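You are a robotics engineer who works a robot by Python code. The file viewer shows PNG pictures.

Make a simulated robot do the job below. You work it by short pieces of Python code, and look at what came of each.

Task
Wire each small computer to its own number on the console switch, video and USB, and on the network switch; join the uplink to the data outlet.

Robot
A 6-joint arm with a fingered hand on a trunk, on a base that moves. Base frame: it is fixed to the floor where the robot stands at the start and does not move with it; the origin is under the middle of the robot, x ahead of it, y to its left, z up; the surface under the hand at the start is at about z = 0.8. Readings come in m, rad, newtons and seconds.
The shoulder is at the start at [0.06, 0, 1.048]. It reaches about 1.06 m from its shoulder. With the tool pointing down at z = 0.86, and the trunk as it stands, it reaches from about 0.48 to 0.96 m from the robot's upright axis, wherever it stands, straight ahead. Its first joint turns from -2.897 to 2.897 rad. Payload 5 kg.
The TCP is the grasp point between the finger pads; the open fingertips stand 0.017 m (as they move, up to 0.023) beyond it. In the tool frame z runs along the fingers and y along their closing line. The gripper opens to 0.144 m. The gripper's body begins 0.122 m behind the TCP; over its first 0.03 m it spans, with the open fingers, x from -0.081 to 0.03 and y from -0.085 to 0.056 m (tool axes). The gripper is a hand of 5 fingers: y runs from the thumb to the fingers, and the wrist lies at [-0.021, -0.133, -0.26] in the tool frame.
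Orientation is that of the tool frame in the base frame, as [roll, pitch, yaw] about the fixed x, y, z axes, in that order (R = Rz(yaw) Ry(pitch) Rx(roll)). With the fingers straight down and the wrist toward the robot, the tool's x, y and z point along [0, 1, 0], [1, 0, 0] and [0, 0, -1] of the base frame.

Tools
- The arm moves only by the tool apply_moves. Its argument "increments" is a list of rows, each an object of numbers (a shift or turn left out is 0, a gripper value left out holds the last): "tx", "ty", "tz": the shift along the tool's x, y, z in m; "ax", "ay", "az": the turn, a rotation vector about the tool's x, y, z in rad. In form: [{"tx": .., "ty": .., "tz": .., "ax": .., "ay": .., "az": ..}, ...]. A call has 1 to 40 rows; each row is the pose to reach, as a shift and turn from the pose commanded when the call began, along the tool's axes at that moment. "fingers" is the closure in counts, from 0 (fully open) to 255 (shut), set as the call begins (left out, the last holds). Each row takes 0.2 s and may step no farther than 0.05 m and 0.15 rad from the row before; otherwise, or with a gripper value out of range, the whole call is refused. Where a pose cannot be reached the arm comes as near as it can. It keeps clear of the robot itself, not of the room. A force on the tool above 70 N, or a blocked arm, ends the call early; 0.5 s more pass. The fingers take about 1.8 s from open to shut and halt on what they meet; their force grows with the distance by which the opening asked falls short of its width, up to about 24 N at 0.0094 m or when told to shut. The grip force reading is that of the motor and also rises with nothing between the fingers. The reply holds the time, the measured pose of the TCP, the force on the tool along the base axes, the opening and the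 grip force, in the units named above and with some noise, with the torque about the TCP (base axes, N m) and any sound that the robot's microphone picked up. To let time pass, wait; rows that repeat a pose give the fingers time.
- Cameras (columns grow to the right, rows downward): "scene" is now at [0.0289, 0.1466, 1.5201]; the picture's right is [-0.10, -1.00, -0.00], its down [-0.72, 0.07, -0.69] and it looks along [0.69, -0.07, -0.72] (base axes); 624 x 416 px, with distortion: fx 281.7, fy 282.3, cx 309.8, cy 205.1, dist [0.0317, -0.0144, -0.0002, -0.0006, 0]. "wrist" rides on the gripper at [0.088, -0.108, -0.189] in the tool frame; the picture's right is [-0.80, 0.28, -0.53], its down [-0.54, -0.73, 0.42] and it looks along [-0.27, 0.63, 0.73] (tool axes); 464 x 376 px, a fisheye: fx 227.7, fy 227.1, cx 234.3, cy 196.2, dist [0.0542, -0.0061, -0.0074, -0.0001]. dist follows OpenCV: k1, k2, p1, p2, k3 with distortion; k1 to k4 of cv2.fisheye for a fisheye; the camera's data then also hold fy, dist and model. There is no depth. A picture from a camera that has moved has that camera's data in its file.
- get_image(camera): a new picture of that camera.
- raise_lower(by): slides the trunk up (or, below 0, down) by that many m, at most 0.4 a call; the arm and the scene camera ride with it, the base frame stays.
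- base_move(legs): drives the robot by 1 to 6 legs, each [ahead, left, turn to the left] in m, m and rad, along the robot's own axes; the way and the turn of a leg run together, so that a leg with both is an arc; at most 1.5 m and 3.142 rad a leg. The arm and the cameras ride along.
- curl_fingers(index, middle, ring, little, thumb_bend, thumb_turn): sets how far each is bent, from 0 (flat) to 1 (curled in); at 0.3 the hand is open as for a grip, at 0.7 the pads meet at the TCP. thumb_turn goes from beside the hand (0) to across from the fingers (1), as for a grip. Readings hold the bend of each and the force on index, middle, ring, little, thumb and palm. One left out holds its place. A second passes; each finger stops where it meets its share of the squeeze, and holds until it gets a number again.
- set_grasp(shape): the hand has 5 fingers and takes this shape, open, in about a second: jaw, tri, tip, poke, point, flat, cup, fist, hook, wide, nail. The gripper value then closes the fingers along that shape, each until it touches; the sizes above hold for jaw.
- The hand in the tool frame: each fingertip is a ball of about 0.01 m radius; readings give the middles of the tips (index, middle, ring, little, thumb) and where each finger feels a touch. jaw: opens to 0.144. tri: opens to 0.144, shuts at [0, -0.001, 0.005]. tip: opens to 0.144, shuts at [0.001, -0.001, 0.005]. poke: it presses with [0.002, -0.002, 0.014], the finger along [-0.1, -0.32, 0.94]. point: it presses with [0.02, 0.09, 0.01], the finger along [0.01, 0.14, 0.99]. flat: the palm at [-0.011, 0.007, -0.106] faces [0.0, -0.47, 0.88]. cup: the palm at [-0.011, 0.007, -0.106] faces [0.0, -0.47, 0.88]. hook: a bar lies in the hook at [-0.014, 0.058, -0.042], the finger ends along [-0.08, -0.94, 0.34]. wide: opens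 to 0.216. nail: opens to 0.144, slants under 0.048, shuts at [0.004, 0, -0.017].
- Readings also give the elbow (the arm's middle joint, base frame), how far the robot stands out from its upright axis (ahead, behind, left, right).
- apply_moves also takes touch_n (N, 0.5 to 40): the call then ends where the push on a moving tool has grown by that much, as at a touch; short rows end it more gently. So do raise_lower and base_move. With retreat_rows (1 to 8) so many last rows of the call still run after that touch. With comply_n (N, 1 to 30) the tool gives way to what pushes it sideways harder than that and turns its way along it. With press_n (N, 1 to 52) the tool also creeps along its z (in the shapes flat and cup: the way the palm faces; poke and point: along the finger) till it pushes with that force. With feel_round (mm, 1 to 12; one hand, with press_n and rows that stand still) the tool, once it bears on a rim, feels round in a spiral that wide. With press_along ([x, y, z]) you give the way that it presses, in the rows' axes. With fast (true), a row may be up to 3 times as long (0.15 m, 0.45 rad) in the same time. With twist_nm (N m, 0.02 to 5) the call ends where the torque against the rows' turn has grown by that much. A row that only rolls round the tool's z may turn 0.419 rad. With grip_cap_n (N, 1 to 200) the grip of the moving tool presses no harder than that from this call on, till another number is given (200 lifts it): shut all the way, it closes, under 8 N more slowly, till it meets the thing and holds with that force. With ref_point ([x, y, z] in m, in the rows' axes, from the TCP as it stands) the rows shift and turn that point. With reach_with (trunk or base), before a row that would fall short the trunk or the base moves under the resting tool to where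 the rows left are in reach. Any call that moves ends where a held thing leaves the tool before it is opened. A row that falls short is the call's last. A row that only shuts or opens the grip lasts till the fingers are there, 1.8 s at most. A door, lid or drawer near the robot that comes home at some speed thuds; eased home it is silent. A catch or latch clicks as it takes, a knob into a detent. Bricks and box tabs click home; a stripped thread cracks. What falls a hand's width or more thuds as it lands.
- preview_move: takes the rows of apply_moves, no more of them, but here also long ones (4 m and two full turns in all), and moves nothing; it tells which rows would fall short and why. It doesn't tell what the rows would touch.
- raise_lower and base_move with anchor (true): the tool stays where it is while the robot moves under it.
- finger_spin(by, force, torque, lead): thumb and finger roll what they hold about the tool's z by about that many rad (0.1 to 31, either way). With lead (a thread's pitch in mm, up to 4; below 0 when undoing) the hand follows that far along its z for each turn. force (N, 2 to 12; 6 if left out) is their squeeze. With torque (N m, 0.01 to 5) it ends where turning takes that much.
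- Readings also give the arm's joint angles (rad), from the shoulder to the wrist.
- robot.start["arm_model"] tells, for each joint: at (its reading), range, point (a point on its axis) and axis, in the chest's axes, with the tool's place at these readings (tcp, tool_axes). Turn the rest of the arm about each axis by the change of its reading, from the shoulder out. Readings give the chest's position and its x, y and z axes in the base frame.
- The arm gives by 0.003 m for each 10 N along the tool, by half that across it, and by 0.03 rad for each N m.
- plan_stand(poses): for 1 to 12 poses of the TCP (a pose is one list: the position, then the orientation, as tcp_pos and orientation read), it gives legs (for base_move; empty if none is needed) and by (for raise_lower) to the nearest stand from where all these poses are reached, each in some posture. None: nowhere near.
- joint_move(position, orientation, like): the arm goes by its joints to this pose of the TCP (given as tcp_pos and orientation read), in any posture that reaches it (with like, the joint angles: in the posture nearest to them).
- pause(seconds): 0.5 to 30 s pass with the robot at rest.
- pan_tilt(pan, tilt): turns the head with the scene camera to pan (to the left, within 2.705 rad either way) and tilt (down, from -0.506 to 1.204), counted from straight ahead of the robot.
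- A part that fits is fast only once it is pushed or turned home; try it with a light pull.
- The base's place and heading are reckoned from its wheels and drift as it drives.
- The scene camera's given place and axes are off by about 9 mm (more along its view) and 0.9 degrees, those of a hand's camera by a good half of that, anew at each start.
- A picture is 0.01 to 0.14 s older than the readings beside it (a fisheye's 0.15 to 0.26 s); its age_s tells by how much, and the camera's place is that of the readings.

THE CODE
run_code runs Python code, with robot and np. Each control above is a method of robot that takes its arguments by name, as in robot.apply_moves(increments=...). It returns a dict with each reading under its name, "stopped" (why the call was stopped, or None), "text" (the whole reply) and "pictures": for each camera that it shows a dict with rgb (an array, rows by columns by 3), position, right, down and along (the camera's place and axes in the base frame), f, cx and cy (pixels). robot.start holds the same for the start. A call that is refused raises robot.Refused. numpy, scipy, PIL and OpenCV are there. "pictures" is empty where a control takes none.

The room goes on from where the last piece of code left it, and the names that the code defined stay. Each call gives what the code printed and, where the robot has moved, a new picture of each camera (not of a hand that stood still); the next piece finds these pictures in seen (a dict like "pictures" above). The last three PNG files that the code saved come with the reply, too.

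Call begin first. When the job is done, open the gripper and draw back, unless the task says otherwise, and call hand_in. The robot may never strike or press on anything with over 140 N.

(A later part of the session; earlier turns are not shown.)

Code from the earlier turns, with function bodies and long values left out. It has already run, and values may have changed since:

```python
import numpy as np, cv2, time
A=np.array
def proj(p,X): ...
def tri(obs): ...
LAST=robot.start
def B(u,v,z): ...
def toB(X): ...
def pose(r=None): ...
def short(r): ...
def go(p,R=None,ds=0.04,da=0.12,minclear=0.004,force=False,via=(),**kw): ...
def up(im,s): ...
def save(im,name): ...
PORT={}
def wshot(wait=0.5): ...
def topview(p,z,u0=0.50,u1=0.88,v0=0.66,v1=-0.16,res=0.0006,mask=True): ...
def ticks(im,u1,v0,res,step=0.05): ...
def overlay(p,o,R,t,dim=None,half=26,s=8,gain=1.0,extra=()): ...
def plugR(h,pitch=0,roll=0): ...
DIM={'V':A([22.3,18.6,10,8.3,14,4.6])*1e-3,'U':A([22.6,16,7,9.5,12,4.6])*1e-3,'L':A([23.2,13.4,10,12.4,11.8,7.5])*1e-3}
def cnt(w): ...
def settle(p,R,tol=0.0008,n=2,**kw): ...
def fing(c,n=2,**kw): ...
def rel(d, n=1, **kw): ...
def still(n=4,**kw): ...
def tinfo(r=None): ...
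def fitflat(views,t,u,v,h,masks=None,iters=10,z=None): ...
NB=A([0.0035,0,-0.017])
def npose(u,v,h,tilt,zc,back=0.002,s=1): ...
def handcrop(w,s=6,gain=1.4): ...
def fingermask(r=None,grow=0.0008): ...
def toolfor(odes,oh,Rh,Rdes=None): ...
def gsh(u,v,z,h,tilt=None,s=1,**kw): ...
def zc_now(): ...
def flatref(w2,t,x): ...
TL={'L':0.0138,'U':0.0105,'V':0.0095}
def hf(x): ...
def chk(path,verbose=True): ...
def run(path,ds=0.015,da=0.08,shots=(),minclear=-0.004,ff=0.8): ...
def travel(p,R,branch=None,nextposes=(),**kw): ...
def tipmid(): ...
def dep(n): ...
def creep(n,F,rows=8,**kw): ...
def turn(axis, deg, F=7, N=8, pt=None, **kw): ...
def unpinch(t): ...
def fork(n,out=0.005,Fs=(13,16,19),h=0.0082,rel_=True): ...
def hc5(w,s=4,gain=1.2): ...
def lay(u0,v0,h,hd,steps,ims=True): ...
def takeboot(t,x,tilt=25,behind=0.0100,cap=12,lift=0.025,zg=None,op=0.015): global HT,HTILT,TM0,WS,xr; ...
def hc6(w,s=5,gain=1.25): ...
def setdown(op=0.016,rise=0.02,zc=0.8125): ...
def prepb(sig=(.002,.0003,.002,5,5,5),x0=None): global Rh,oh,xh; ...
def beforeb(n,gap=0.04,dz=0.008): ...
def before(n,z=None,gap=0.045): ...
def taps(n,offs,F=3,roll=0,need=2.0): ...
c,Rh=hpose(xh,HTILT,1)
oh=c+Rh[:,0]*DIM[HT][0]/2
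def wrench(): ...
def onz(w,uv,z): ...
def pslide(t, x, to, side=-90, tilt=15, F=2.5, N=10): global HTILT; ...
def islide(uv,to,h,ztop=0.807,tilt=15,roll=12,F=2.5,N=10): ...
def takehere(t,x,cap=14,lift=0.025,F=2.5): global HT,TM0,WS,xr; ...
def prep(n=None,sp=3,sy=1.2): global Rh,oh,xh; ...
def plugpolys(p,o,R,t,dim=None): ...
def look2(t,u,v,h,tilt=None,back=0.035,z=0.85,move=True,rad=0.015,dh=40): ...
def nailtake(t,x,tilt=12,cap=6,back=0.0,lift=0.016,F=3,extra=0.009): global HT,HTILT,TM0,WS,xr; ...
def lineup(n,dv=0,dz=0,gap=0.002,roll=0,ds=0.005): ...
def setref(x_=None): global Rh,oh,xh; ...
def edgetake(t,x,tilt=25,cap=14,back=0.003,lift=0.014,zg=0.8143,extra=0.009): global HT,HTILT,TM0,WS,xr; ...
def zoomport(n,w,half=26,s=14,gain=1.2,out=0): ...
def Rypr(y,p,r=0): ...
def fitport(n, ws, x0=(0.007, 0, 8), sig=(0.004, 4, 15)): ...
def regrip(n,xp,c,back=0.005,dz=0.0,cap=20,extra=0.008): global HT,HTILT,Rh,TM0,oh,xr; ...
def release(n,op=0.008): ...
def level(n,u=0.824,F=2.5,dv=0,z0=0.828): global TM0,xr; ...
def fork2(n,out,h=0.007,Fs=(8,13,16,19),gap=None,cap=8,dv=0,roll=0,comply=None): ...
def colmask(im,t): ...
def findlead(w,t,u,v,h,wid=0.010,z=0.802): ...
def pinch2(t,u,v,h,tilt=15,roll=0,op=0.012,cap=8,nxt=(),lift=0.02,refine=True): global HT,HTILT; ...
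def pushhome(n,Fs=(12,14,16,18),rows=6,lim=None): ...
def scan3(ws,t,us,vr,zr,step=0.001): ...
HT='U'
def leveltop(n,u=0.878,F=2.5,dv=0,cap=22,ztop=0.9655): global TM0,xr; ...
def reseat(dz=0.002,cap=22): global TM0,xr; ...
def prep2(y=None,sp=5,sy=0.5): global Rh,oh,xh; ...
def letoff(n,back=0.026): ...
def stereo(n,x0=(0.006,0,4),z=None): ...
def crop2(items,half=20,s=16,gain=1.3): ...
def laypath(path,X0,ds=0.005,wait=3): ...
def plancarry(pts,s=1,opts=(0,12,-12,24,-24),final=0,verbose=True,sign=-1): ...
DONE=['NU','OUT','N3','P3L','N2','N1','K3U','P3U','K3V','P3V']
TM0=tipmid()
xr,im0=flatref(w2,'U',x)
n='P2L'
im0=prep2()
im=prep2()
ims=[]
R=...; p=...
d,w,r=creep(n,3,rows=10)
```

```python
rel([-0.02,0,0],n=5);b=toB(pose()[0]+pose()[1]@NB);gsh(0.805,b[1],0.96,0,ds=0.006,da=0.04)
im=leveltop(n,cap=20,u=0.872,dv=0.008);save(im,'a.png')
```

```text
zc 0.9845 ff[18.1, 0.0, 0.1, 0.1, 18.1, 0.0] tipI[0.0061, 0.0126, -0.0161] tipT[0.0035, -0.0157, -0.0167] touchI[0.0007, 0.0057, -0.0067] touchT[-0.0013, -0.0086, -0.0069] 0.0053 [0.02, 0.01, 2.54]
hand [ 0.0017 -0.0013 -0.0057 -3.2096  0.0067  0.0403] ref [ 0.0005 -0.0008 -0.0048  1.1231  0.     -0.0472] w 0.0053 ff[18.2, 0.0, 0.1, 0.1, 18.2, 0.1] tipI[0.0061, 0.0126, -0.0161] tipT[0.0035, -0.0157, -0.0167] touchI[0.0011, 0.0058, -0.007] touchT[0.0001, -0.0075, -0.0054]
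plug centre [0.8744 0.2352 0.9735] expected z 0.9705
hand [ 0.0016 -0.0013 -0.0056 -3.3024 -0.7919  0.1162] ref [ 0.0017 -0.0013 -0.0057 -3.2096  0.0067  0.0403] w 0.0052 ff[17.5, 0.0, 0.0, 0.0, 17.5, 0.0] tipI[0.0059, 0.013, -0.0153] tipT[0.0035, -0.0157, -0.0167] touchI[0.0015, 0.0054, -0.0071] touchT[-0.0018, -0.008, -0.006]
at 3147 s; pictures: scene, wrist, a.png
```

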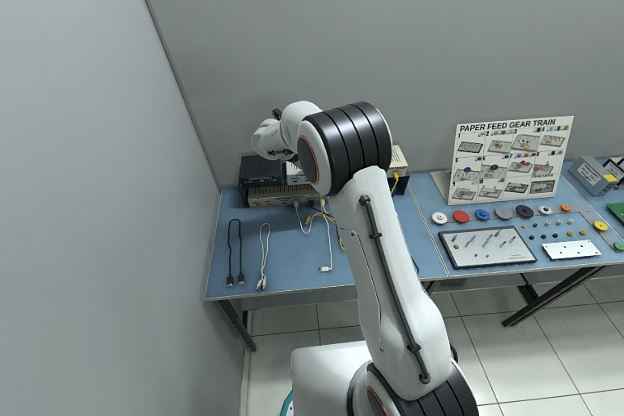

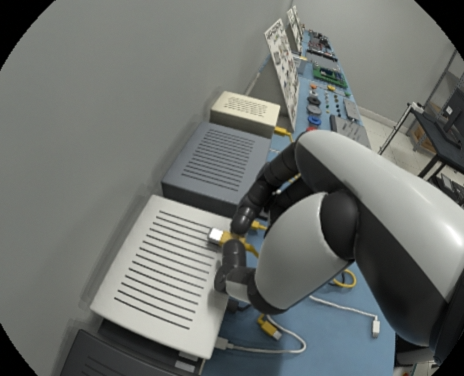

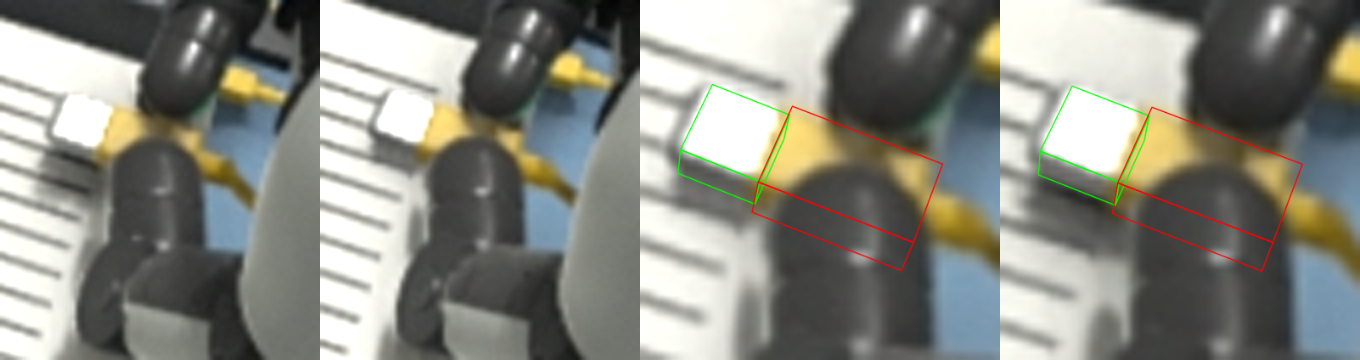

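```python
print(DIM);xr=A([.0016,-.0013,-.0056,-3.0,0,0]);setref(xr)
rel([-0.062,0,0.002],n=10)
p,R=toolfor(PORT[n]+B(-TL[HT]-0.016,0,0.04),oh,Rh);go(p,R,ds=0.005,da=0.04,minclear=-0.004)
p,R=toolfor(PORT[n]+B(-TL[HT]-0.010,0,0),oh,Rh);go(p,R,ds=0.005,minclear=-0.004)
im=prep2();print(short(LAST));w=wshot()
save(np.hstack([im,cv2.resize(zoomport(n,w,out=TL[HT]+0.010),im.shape[:2])]),'a.png')
```

```text
{'V': array([0.0223, 0.0186, 0.01  , 0.0083, 0.014 , 0.0046]), 'U': array([0.0226, 0.016 , 0.007 , 0.0095, 0.012 , 0.0046]), 'L': array([0.0232, 0.0134, 0.01  , 0.0124, 0.0118, 0.0075])}
hand [ 0.0016 -0.0013 -0.0065 -3.3829 -5.2699  0.2002] ref [ 0.0016 -0.0013 -0.0056 -3.      0.      0.    ] w 0.0048 ff[19.4, 0.1, 0.0, 0.1, 18.3, 0.0] tipI[0.0034, 0.013, -0.0143] tipT[0.0041, -0.0147, -0.0169] touchI[-0.0006, 0.0076, -0.0067] touchT[-0.0021, -0.0072, -0.0068]
B[0.8288 0.2268 0.927 ] F[-0.5  0.8  0.1] w0.0048 ff20.2 st=None
at 3154 s; pictures: scene, wrist, a.png
```

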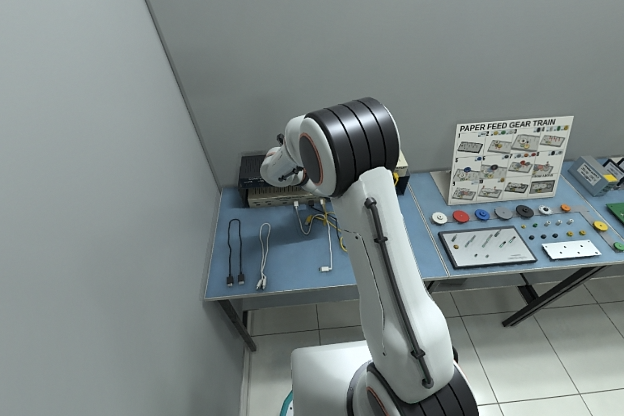

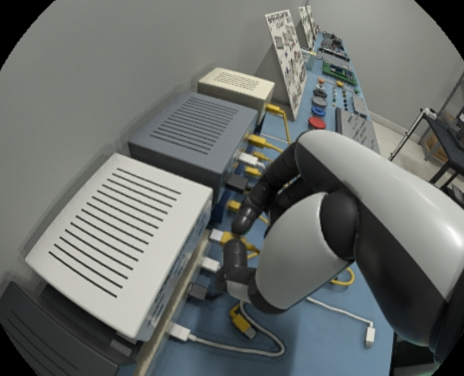

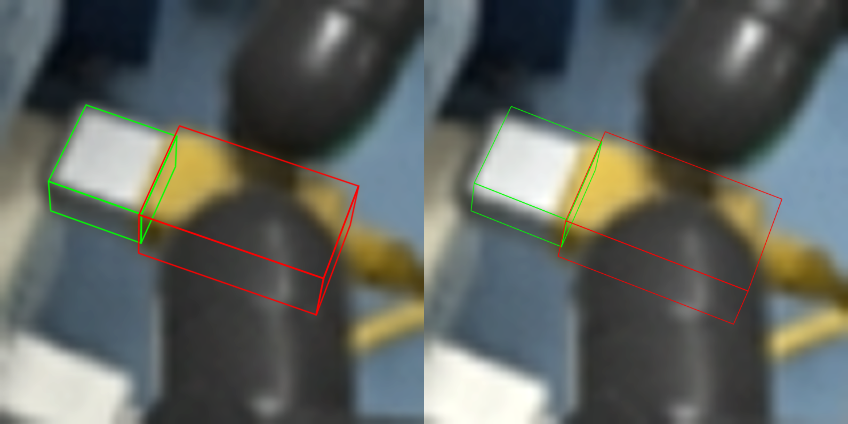

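```python
xr[3]=-1.5;im=prep2(sy=0.2)
lineup(n,0,0,roll=0);d,w,r=creep(n,3,rows=10);save(np.hstack([im,cv2.resize(zoomport(n,w,out=TL[HT]-d[0]/1000,s=10),im.shape[:2])]),'a.png')
```

```text
hand [ 0.0013 -0.0013 -0.0065 -1.5684 -2.8832  0.215 ] ref [ 0.0016 -0.0013 -0.0056 -1.5     0.      0.    ] w 0.0048 ff[19.2, 0.0, 0.1, 0.1, 18.3, 0.1] tipI[0.0034, 0.013, -0.0143] tipT[0.0041, -0.0147, -0.0169] touchI[0.0, 0.007, -0.0073] touchT[-0.0015, -0.0066, -0.007]
align corr mm [2.5 0.4 0.5]
creep 3 N depth [ 1.   0.1 -0.5] F [-1.4 -0.4  0.2] ff[18.8, 0.0, 0.0, 0.0, 18.5, 0.0] tipI[0.0048, 0.0127, -0.0149] tipT[0.003, -0.0147, -0.0174] touchI[0.0004, 0.007, -0.0068] touchT[-0.0016, -0.0062, -0.0058] []
at 3162 s; pictures: scene, wrist, a.png
```

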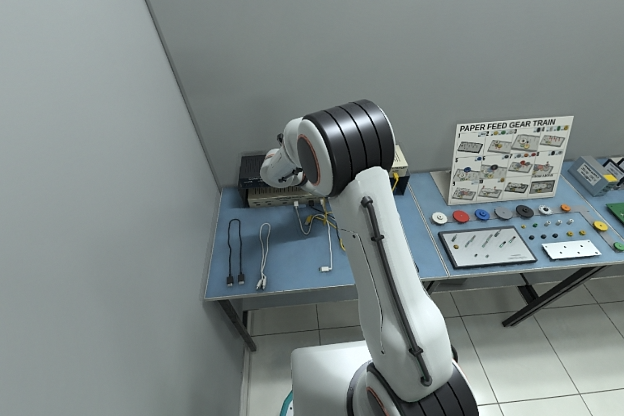

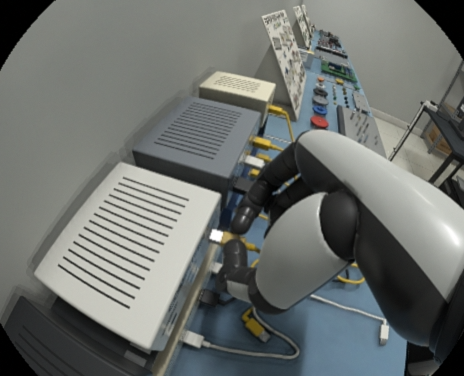

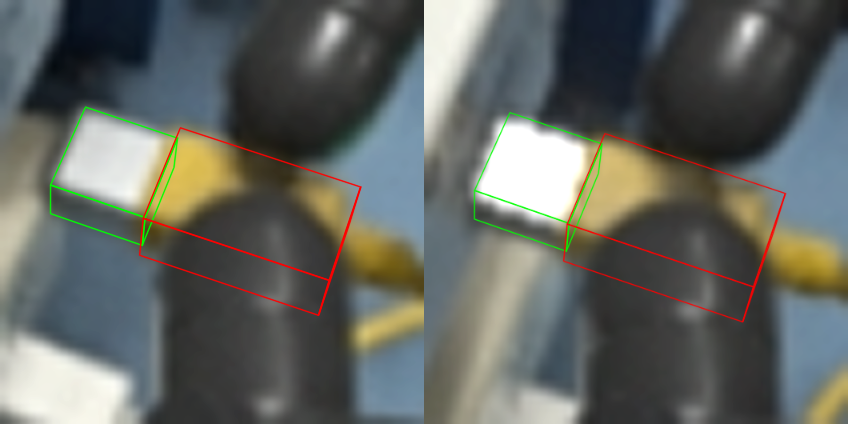

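```python
d,w0,r=creep(n,3.5,rows=8);d,w1,r=turn(0,-2,4);d,w2,r=turn(0,3.5,4.5)
save(np.hstack([zoomport(n,w_,out=TL[HT]-d[0]/1000,s=9) for w_ in (w0,w1,w2)]),'a.png')
```

```text
creep 4 N depth [ 2.5 -1.1  0.2] F [-3.4 -1.   0.7] ff[19.0, 0.0, 0.1, 0.0, 18.1, 0.0] tipI[0.0048, 0.0127, -0.0149] tipT[0.0035, -0.0158, -0.0182] touchI[0.0001, 0.0066, -0.0067] touchT[-0.0021, -0.0065, -0.0074] []
turn 0 -2 depth [ 2.9 -0.  -0.2] F [-3.8 -0.5  0.9] ff[19.0, 0.0, 0.0, 0.1, 18.3, 0.0] tipI[0.0055, 0.014, -0.0151] tipT[0.0039, -0.0154, -0.0182] touchI[0.0001, 0.0075, -0.0075] touchT[-0.0017, -0.0076, -0.0071] []
turn 0 3.5 depth [5.1 0.7 0.4] F [-3.6  1.1  0.6] ff[18.0, 0.0, 0.1, 0.0, 17.9, 0.1] tipI[0.0051, 0.013, -0.0159] tipT[0.0033, -0.0147, -0.0172] touchI[-0.0003, 0.0074, -0.0084] touchT[-0.0016, -0.0074, -0.0071] []
at 3170 s; pictures: scene, wrist, a.png
```

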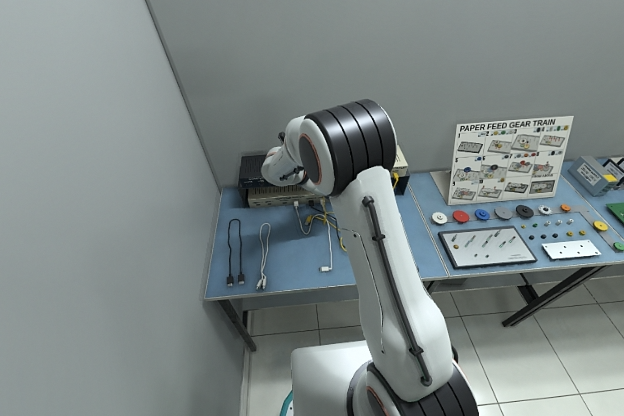

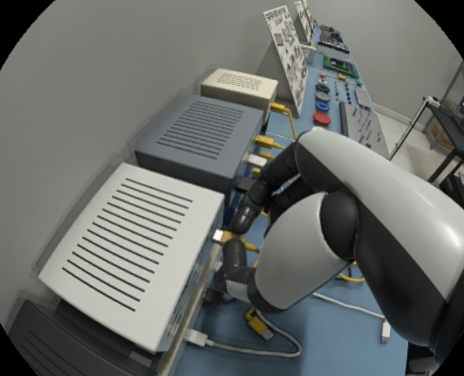

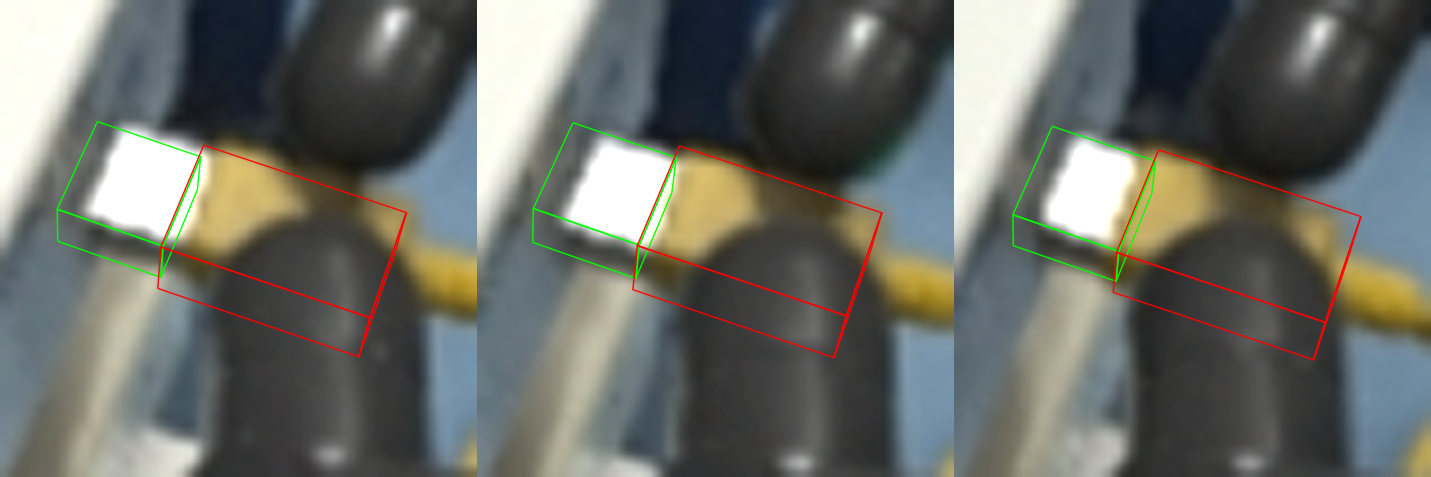

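```python
d,w1,r=turn(0,-2,6);d,w2,r=turn(0,1.5,7.5);xp,c,im=fitport(n,[w2],x0=(0.006,0,0))
save(np.hstack([zoomport(n,w1,out=xp[0],s=9)[:470,:470],im[:470,:470]]),'a.png')
```

```text
turn 0 -2 depth [5.9 0.8 0.4] F [-5.6  1.9  1.4] ff[17.7, 0.0, 0.0, 0.0, 18.7, 0.0] tipI[0.0051, 0.013, -0.0159] tipT[0.0033, -0.0147, -0.0172] touchI[-0.0003, 0.0064, -0.0079] touchT[-0.0009, -0.0075, -0.0072] []
turn 0 1.5 depth [7.2 1.5 0.2] F [-5.8  0.6  2.2] ff[19.9, 0.0, 0.0, 0.0, 19.0, 0.1] tipI[0.0051, 0.013, -0.0159] tipT[0.0033, -0.0147, -0.0172] touchI[-0.0015, 0.0071, -0.0079] touchT[-0.0011, -0.0072, -0.007] []
out 5.2 yaw -0.9 pitch 10.2 [0.3 1.7 3.1] centre [0.846  0.2274 0.9286]
at 3176 s; pictures: scene, wrist, a.png
```

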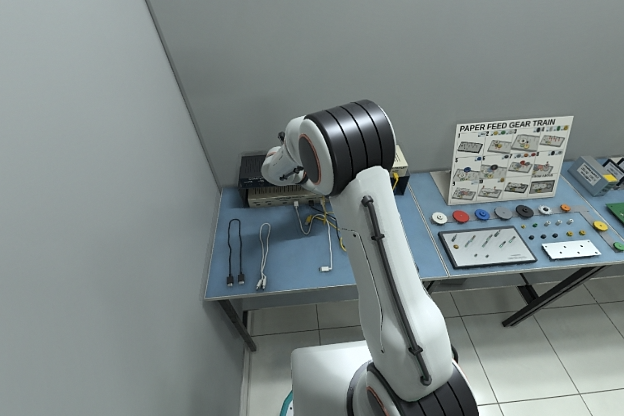

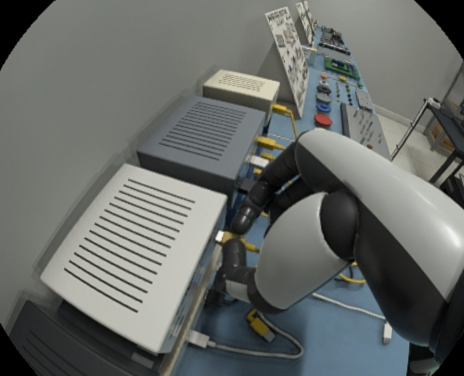

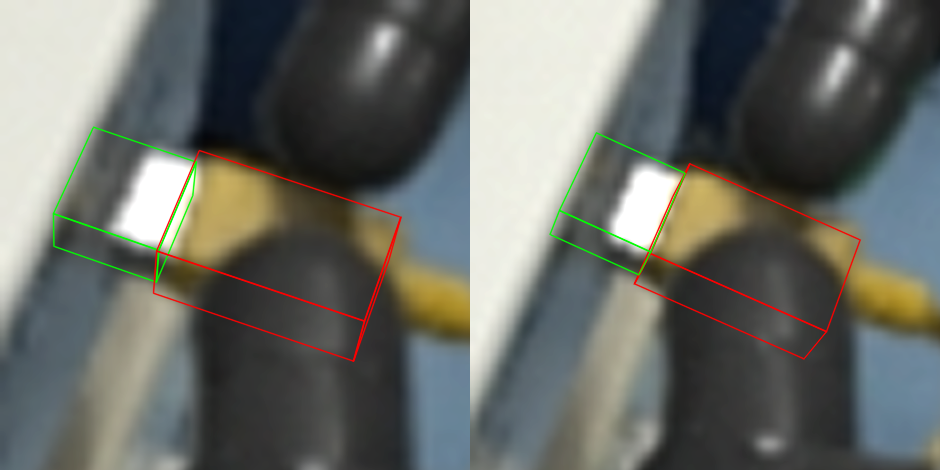

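```python
rel([0,0,0.001]);d,w,r=creep(n,7,rows=6);xp,c,im0=letoff(n,back=0.03);xp,c,im=stereo(n);save(np.hstack([im0,im]),'a.png')
```

```text
creep 7 N depth [7.9 0.7 0.1] F [-6.1  0.2  0.9] ff[19.3, 0.0, 0.0, 0.1, 18.6, 0.1] tipI[0.0051, 0.013, -0.0159] tipT[0.0033, -0.0147, -0.0172] touchI[-0.0006, 0.0076, -0.0071] touchT[-0.0004, -0.0069, -0.0079] []
F [-3.1  0.4  0.2]
B[0.8481 0.2279 0.9293] F[-0.1 -0.4  0.3] w0.0123 ff0.1 st=None  ff[0.1, 0.1, 0.1, 0.0, 0.0, 0.1] tipI[0.0044, 0.0168, -0.0148] tipT[0.0028, -0.0181, -0.017] touchINone touchTNone
out 6.2 yaw 2.6 pitch 1.9 [0.2 0.6 1.1] centre [0.8447 0.2262 0.9312]
out 6.6 yaw 1.2 pitch -0.9 [0.1 0.2 0.6] centre [0.8443 0.2266 0.9321]
out 6.6 yaw 1.2 pitch -0.9 [0.1 0.2 0.5] centre [0.8443 0.2266 0.9321]
at 3189 s; pictures: scene, wrist, a.png
```

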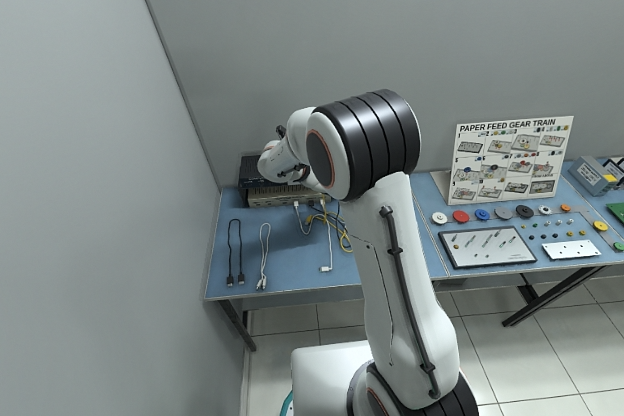

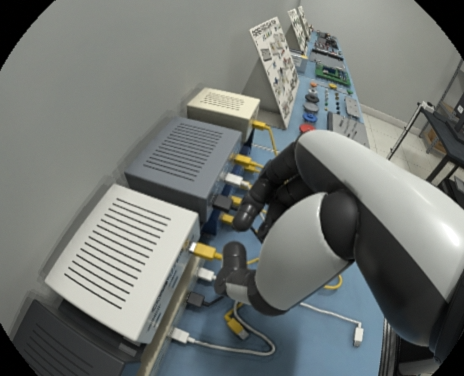

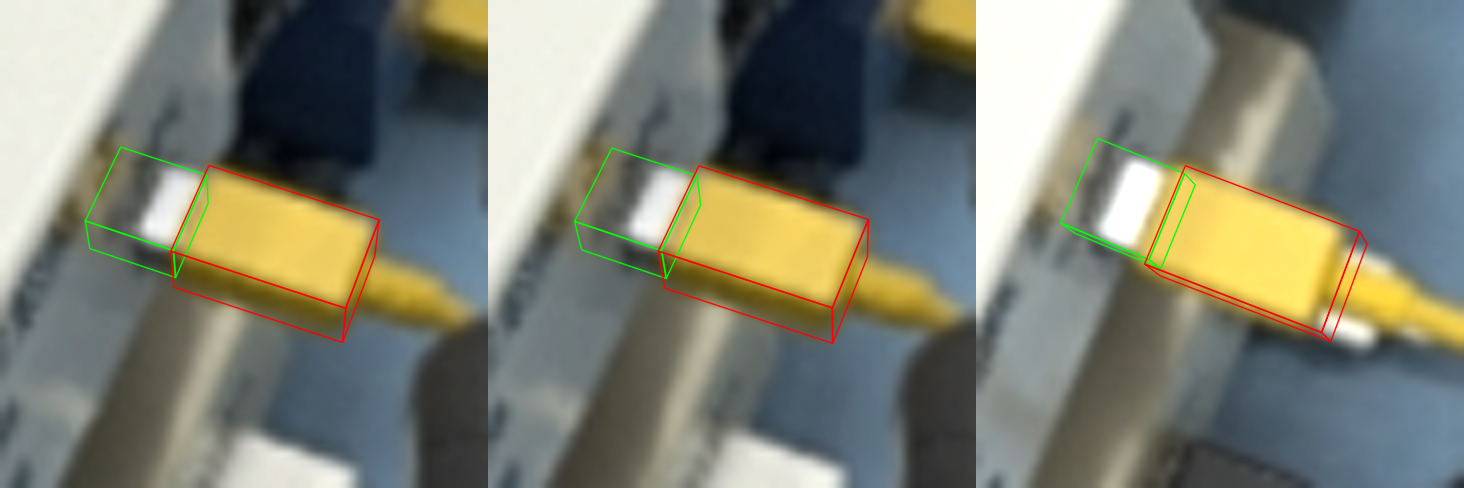

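```python
rel([-0.012,0,0],n=2);fing(cnt(0.014),n=3);got,im=fork2(n,0.0064,h=0.0064,dv=0.0004,roll=-1,Fs=(5,10,14,17,20),cap=10);print(got);save(im,'a.png')
```

```text
boot B[0.8232 0.226  0.9213] F[-0.   1.2  0.3] w0.0000 ff10.1 st=None  ff[9.6, 0.0, 0.1, 0.1, 9.6, 0.0] tipI[0.0046, 0.008, -0.0151] tipT[0.0028, -0.0117, -0.0184] touchI[0.0065, 0.0019, -0.0058] touchT[0.0061, -0.0046, -0.0064]
5 ball-rear -21.4 dz 7.0 [-3.8  0.2  0.3] ff[10.1, 0.0, 0.1, 0.0, 9.5, 0.1] tipI[0.0046, 0.008, -0.0151] tipT[0.0028, -0.0117, -0.0184] touchI[0.006, 0.0026, -0.007] touchT[0.0061, -0.005, -0.0077] []
10 ball-rear -16.9 dz 5.5 [-7.3  0.1  0.4] ff[11.2, 0.0, 0.0, 0.0, 12.2, 0.0] tipI[0.0052, 0.0082, -0.0165] tipT[0.0002, -0.0132, -0.0171] touchI[0.0023, 0.0013, -0.0081] touchT[0.003, -0.004, -0.008] []
14 ball-rear -11.6 dz 5.0 [-9.4  0.1  0.7] ff[12.4, 0.1, 0.0, 0.0, 12.6, 0.0] tipI[0.0052, 0.0082, -0.0165] tipT[0.002, -0.0117, -0.0173] touchI[0.0025, 0.0017, -0.0074] touchT[0.0016, -0.0049, -0.0091] ['heard: snap']
ball-rear -11.6 []
out 1.1 yaw 1.4 pitch 1.9 [0.2 0.7 1.4] centre [0.8498 0.2267 0.9314]
True
at 3208 s; pictures: scene, wrist, a.png
```

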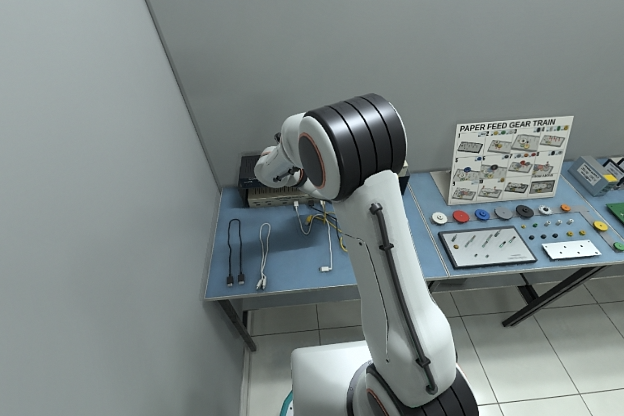

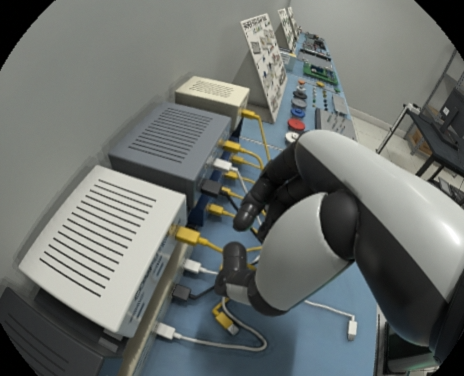

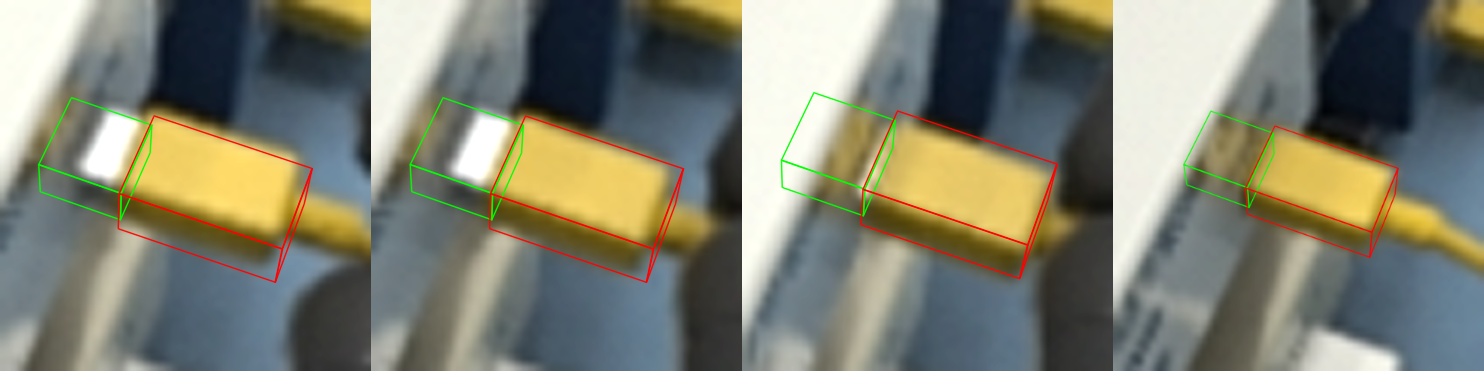

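```python
DONE.append('P2L');rel([-0.05,0,0.02],n=3)
travel(*npose(0.66,0.10,45,15,0.97),branch=-1);w=wshot();wS1=w
save(ticks(topview(w,0.805,0.49,0.88,0.55,0.05,0.0004),0.88,0.55,0.0004),'a.png'); print(LAST['joint angles'])
```

```text
[0.126, 0.066, 0.0, 2.484, 1.306, -0.264, -0.478]
at 3212 s; pictures: scene, wrist, a.png
```

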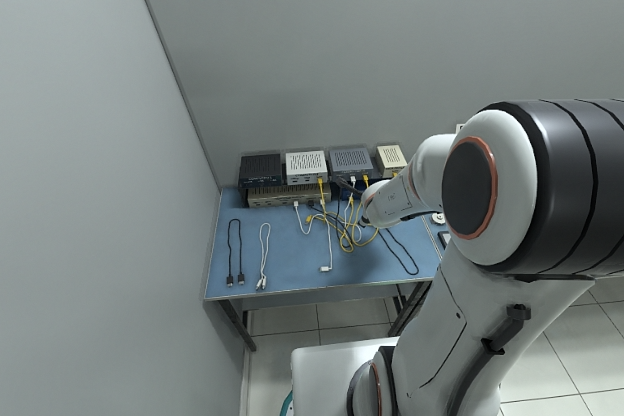

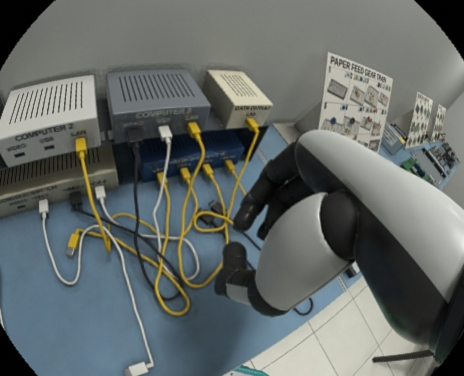

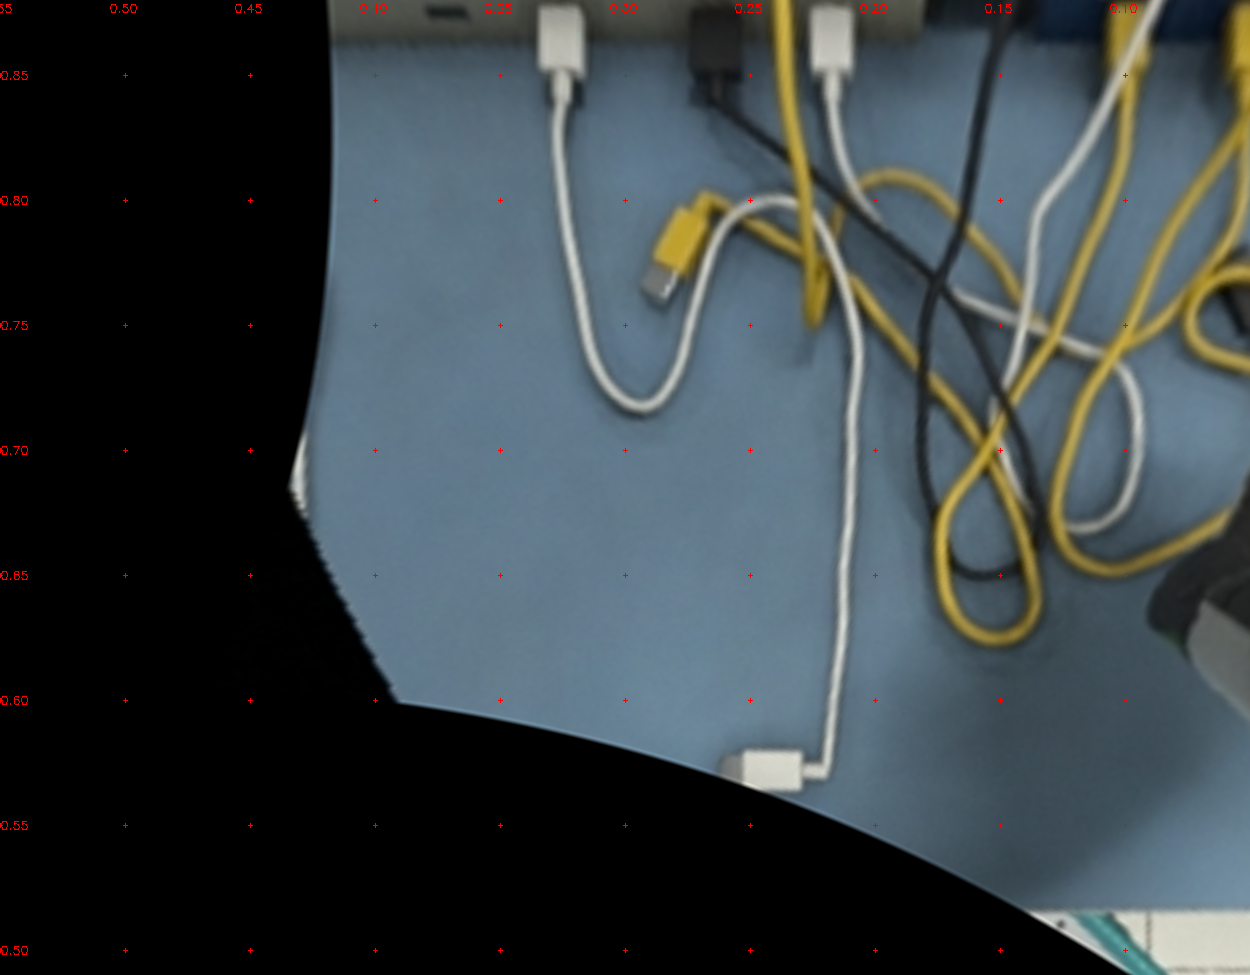

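```python
HTILT=25;HT='L'
travel(*npose(0.783,0.30,-15,25,0.90,back=0.04),branch=-1,fingers=cnt(0.03),grip_cap_n=200);w1=wshot()
go(*npose(0.783,0.285,-22,25,0.86,back=0.035));w2=wshot()
ims=[]
for w_ in (wS1,w1,w2):
    c=proj(w_,B(0.783,0.278,0.808)[None])[0].astype(int);ims.append((w_,c))
save(crop2(ims,half=30,s=8,gain=1.1),'a.png')
```

```text
at 3217 s; pictures: scene, wrist, a.png
```

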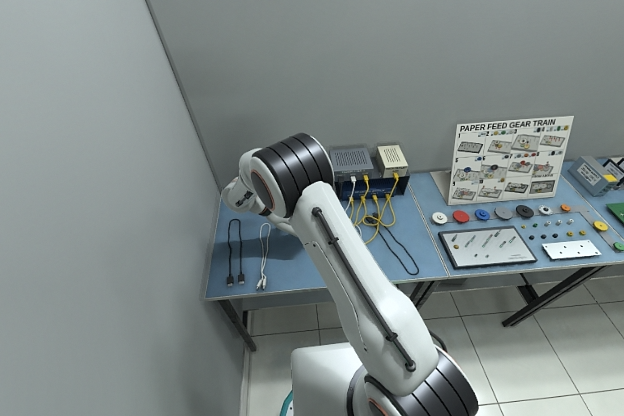

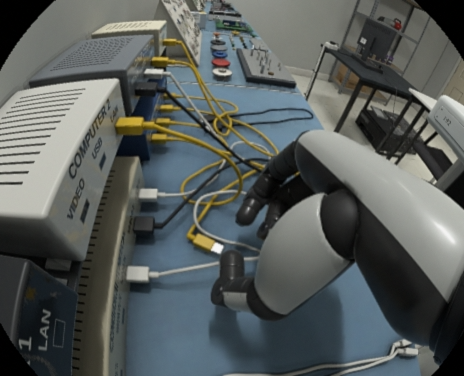

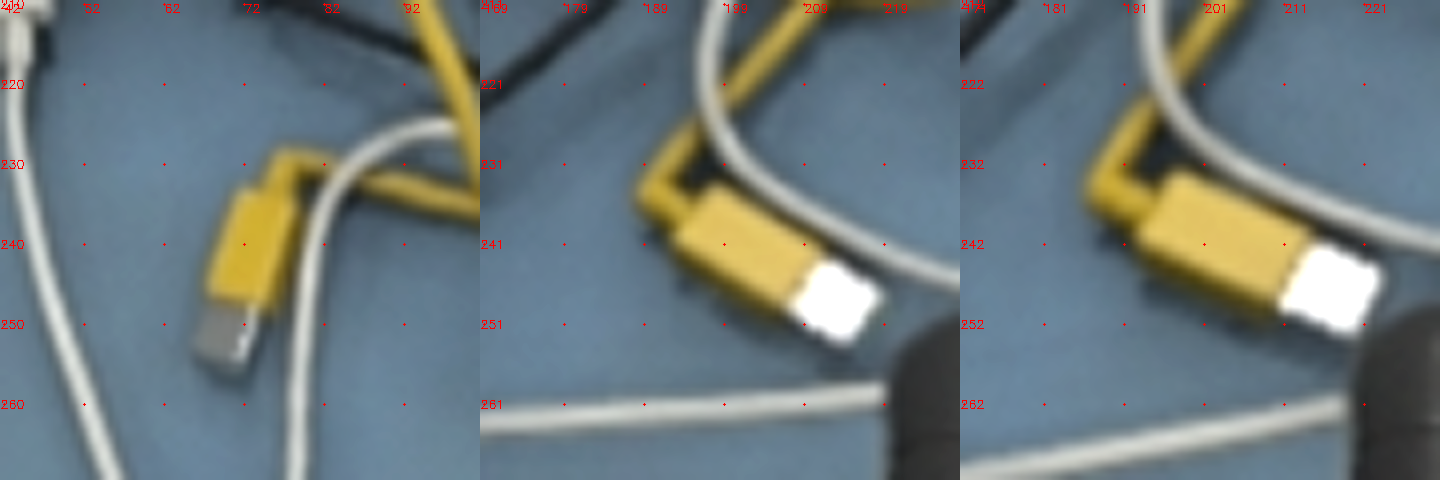

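```python
x,(o,Rp)=fitflat([w1,w2],'L',0.783,0.279,155,masks=[fingermask()]*2);print(x)
# white lead beside the plug: intersect rays of view 1 with the ray fan of view 3
pts1=[(81.5,237),(79.5,245),(78.8,252),(78.3,262)];pts3=[(197.5,227.5),(203,231.5),(210,235.5),(218,238.7),(228,241.7)]
for p1 in pts1:
    best=None
    for a,b in zip(pts3[:-1],pts3[1:]):
        for t in np.linspace(0,1,11):
            X,e=tri([(wS1,A(p1,float)),(w2,A(a)*(1-t)+A(b)*t)])
            if best is None or sum(e)<best[0]: best=(sum(e),toB(X))
    print(best)
save(overlay(w2,o,Rp,'L',gain=1.1,half=30,s=8),'a.png')
```

```text
[  0.7807   0.2777 151.3991]
(0.2148738671435675, array([0.7837, 0.2621, 0.8093]))
(0.0751701583366769, array([0.7727, 0.2683, 0.8064]))
(0.39800637994917504, array([0.7621, 0.2721, 0.8046]))
(2.635601476282487, array([0.7494, 0.2757, 0.8013]))
at 3217 s; pictures: a.png
```

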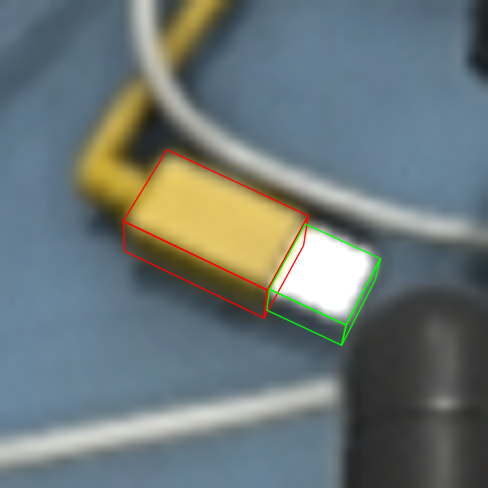

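```python
def edge2(t,x,tilt=25,cap=18,back=0.003,lift=0.014,zg=0.8166,extra=0.005,side=-0.001,ref=True,s=1):
    global HT,HTILT,xr,TM0,WS
    HT=t;HTILT=tilt
    p,R=npose(*x,tilt,0.83,back=back,s=s);p=p+plugR(x[2])[:,1]*side
    go(p,R,fingers=cnt(DIM[t][1]+extra),grip_cap_n=200,ds=0.01);still(2);settle(p,R)
    rel([0,0,zg-zc_now()],n=6,touch_n=3);still(3);print('down zc %.4f'%zc_now(),LAST['width'],tinfo(),LAST['stopped']);w1=wshot()
    if zc_now()>zg+0.0012: print('not down');return handcrop(w1,5)
    r=still(10,fingers=255,grip_cap_n=cap);print('shut zc %.4f'%zc_now(),short(r),tinfo());w2=wshot();TM0=tipmid()
    r=rel([0,0,lift],n=max(2,int(lift/0.004)));r=still(3);print('up',short(r),tinfo());WS=(w1,w2,wshot())
    im=np.hstack([handcrop(w_,4) for w_ in WS])
    if ref: xr,im0=flatref(w2,t,x);im=np.hstack([im,cv2.resize(im0,(360,360))])
    return im
im=edge2('L',(x[0],x[1],x[2]-180),back=0.0,extra=0.004,ref=False,lift=0.012,cap=20,side=0.0);save(im,'a.png')
```

```text
down zc 0.8170 0.0177 ff[0.0, 0.0, 0.0, 0.0, 0.1, 0.1] tipI[0.0039, 0.02, -0.0154] tipT[0.0025, -0.0203, -0.0181] touchINone touchTNone None
shut zc 0.8178 B[0.7849 0.2748 0.8009] F[ 1.1 -0.1  1.5] w0.0051 ff14.1 st=None  ff[14.5, 0.0, 0.0, 0.0, 15.0, 0.0] tipI[0.0047, 0.0116, -0.0147] tipT[0.0029, -0.016, -0.0175] touchI[-0.0009, 0.0051, -0.0071] touchT[-0.0025, -0.0085, -0.0065]
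up B[0.7842 0.2742 0.8131] F[ 0.4 -1.2 -0.4] w0.0034 ff9.4 st=None  ff[9.7, 0.1, 0.1, 0.0, 9.8, 0.1] tipI[0.005, 0.0131, -0.0146] tipT[0.0029, -0.016, -0.0175] touchI[-0.0008, 0.0052, -0.0068] touchT[-0.002, -0.0086, -0.007]
at 3229 s; pictures: scene, wrist, a.png
```

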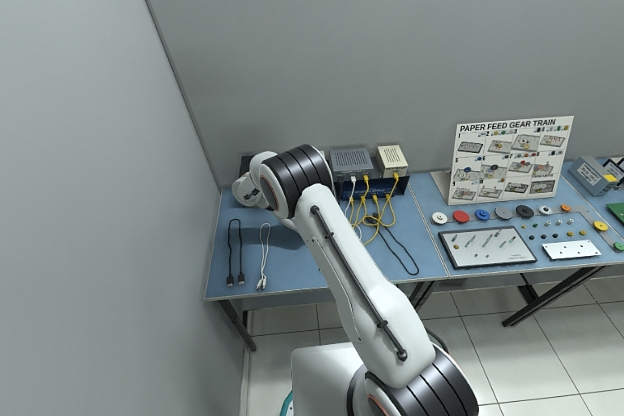

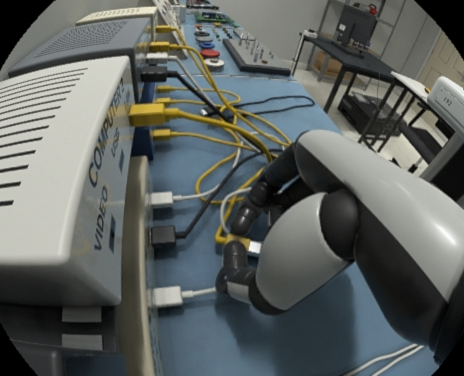

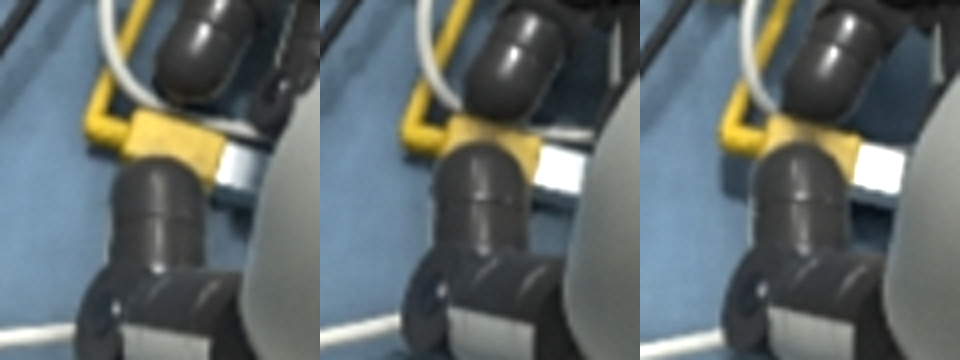

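```python
path=plancarry([(0.775,0.283,0.85,-25),(0.74,0.295,0.855,-20),(0.70,0.305,0.855,-15)]);print(chk(path))
run(path,ds=0.006,da=0.05,shots=(0,1,2))
```

```text
plan 0.18 [-0.59  0.77  0.    1.81  2.66 -1.25  0.4 ]
True [-0.59  0.77  0.    1.81  2.66 -1.25  0.4 ] (0.05298137613573105, 'rack', 8) 0.09 every row is in reach

True
0 B[0.7796 0.2814 0.8315] F[-0.5 -0.5 -1.1] w0.0035 ff9.9 st=None  10.6 []
1 B[0.7434 0.2936 0.8385] F[-0.2 -0.1  0.4] w0.0037 ff11.4 st=None  11.9 []
2 B[0.7036 0.3032 0.8382] F[ 0.3 -0.1  0.4] w0.0037 ff12.5 st=None  12.0 []
at 3236 s; pictures: scene, wrist, a.png
```

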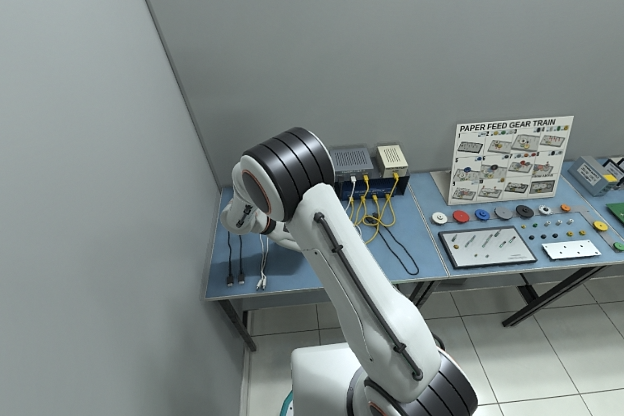

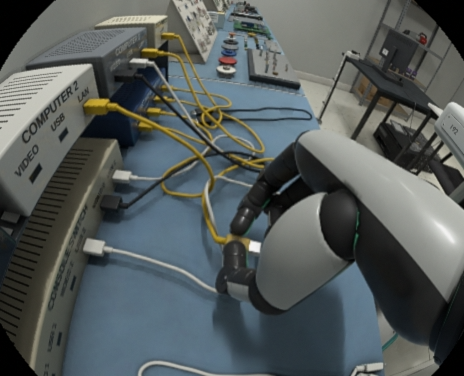

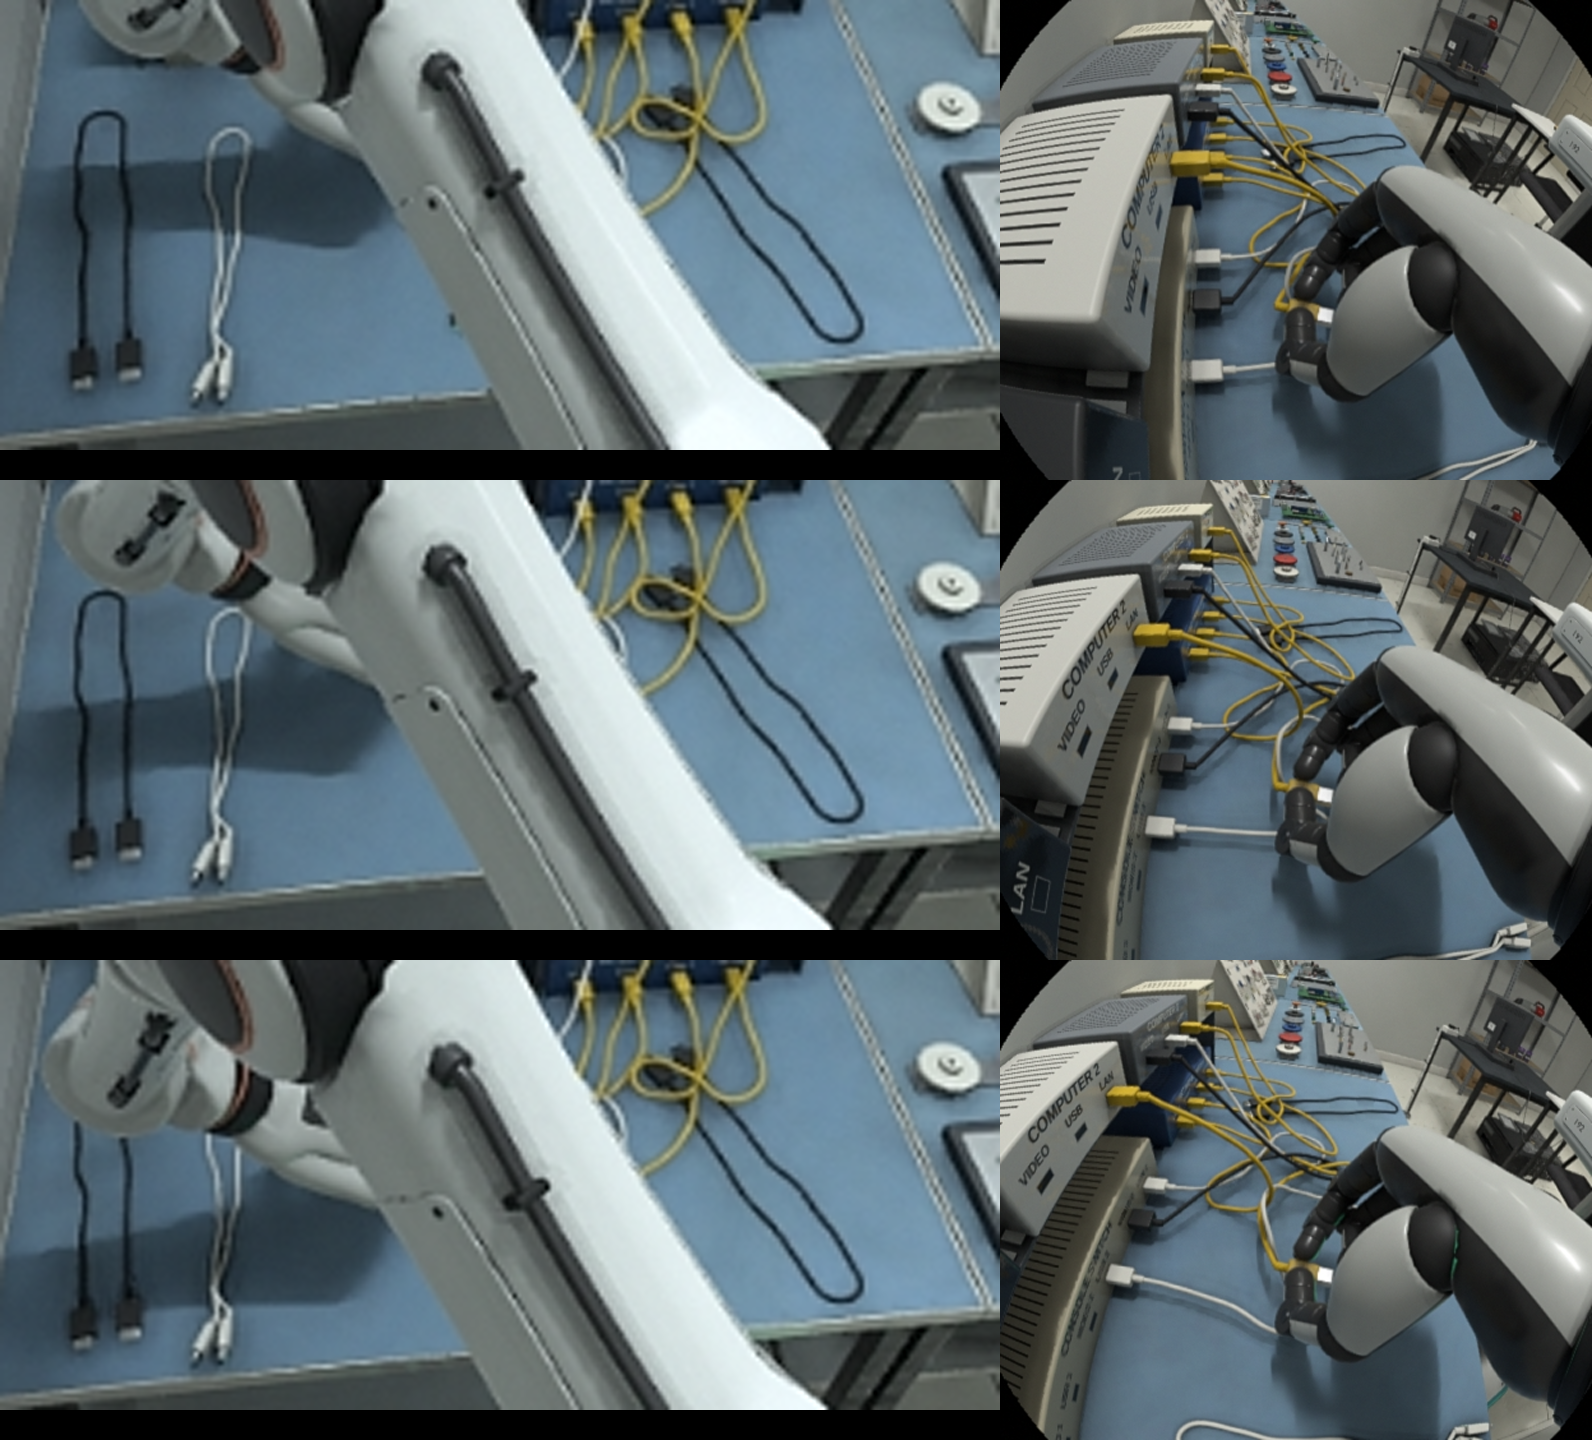

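```python
path=plancarry([(0.665,0.31,0.85,-15),(0.63,0.315,0.845,-15)]);print(chk(path))
run(path,ds=0.005,da=0.05);w=wshot();save(up(w['rgb'][130:340,130:340],5),'a.png')
```

```text
plan 0.09 [-0.69  0.72  0.    1.97  2.66 -1.21  0.51]
True [-0.69  0.72  0.    1.97  2.66 -1.21  0.51] (0.06230603172594431, 'table', 1) 0.05 every row is in reach

True
0 B[0.6668 0.3113 0.8323] F[ 0.1 -0.5 -0.2] w0.0037 ff12.2 st=None  12.1 []
1 B[0.6369 0.3121 0.8289] F[ 1.2 -0.6  0.1] w0.0037 ff11.8 st=None  12.0 []
at 3240 s; pictures: scene, wrist, a.png
```

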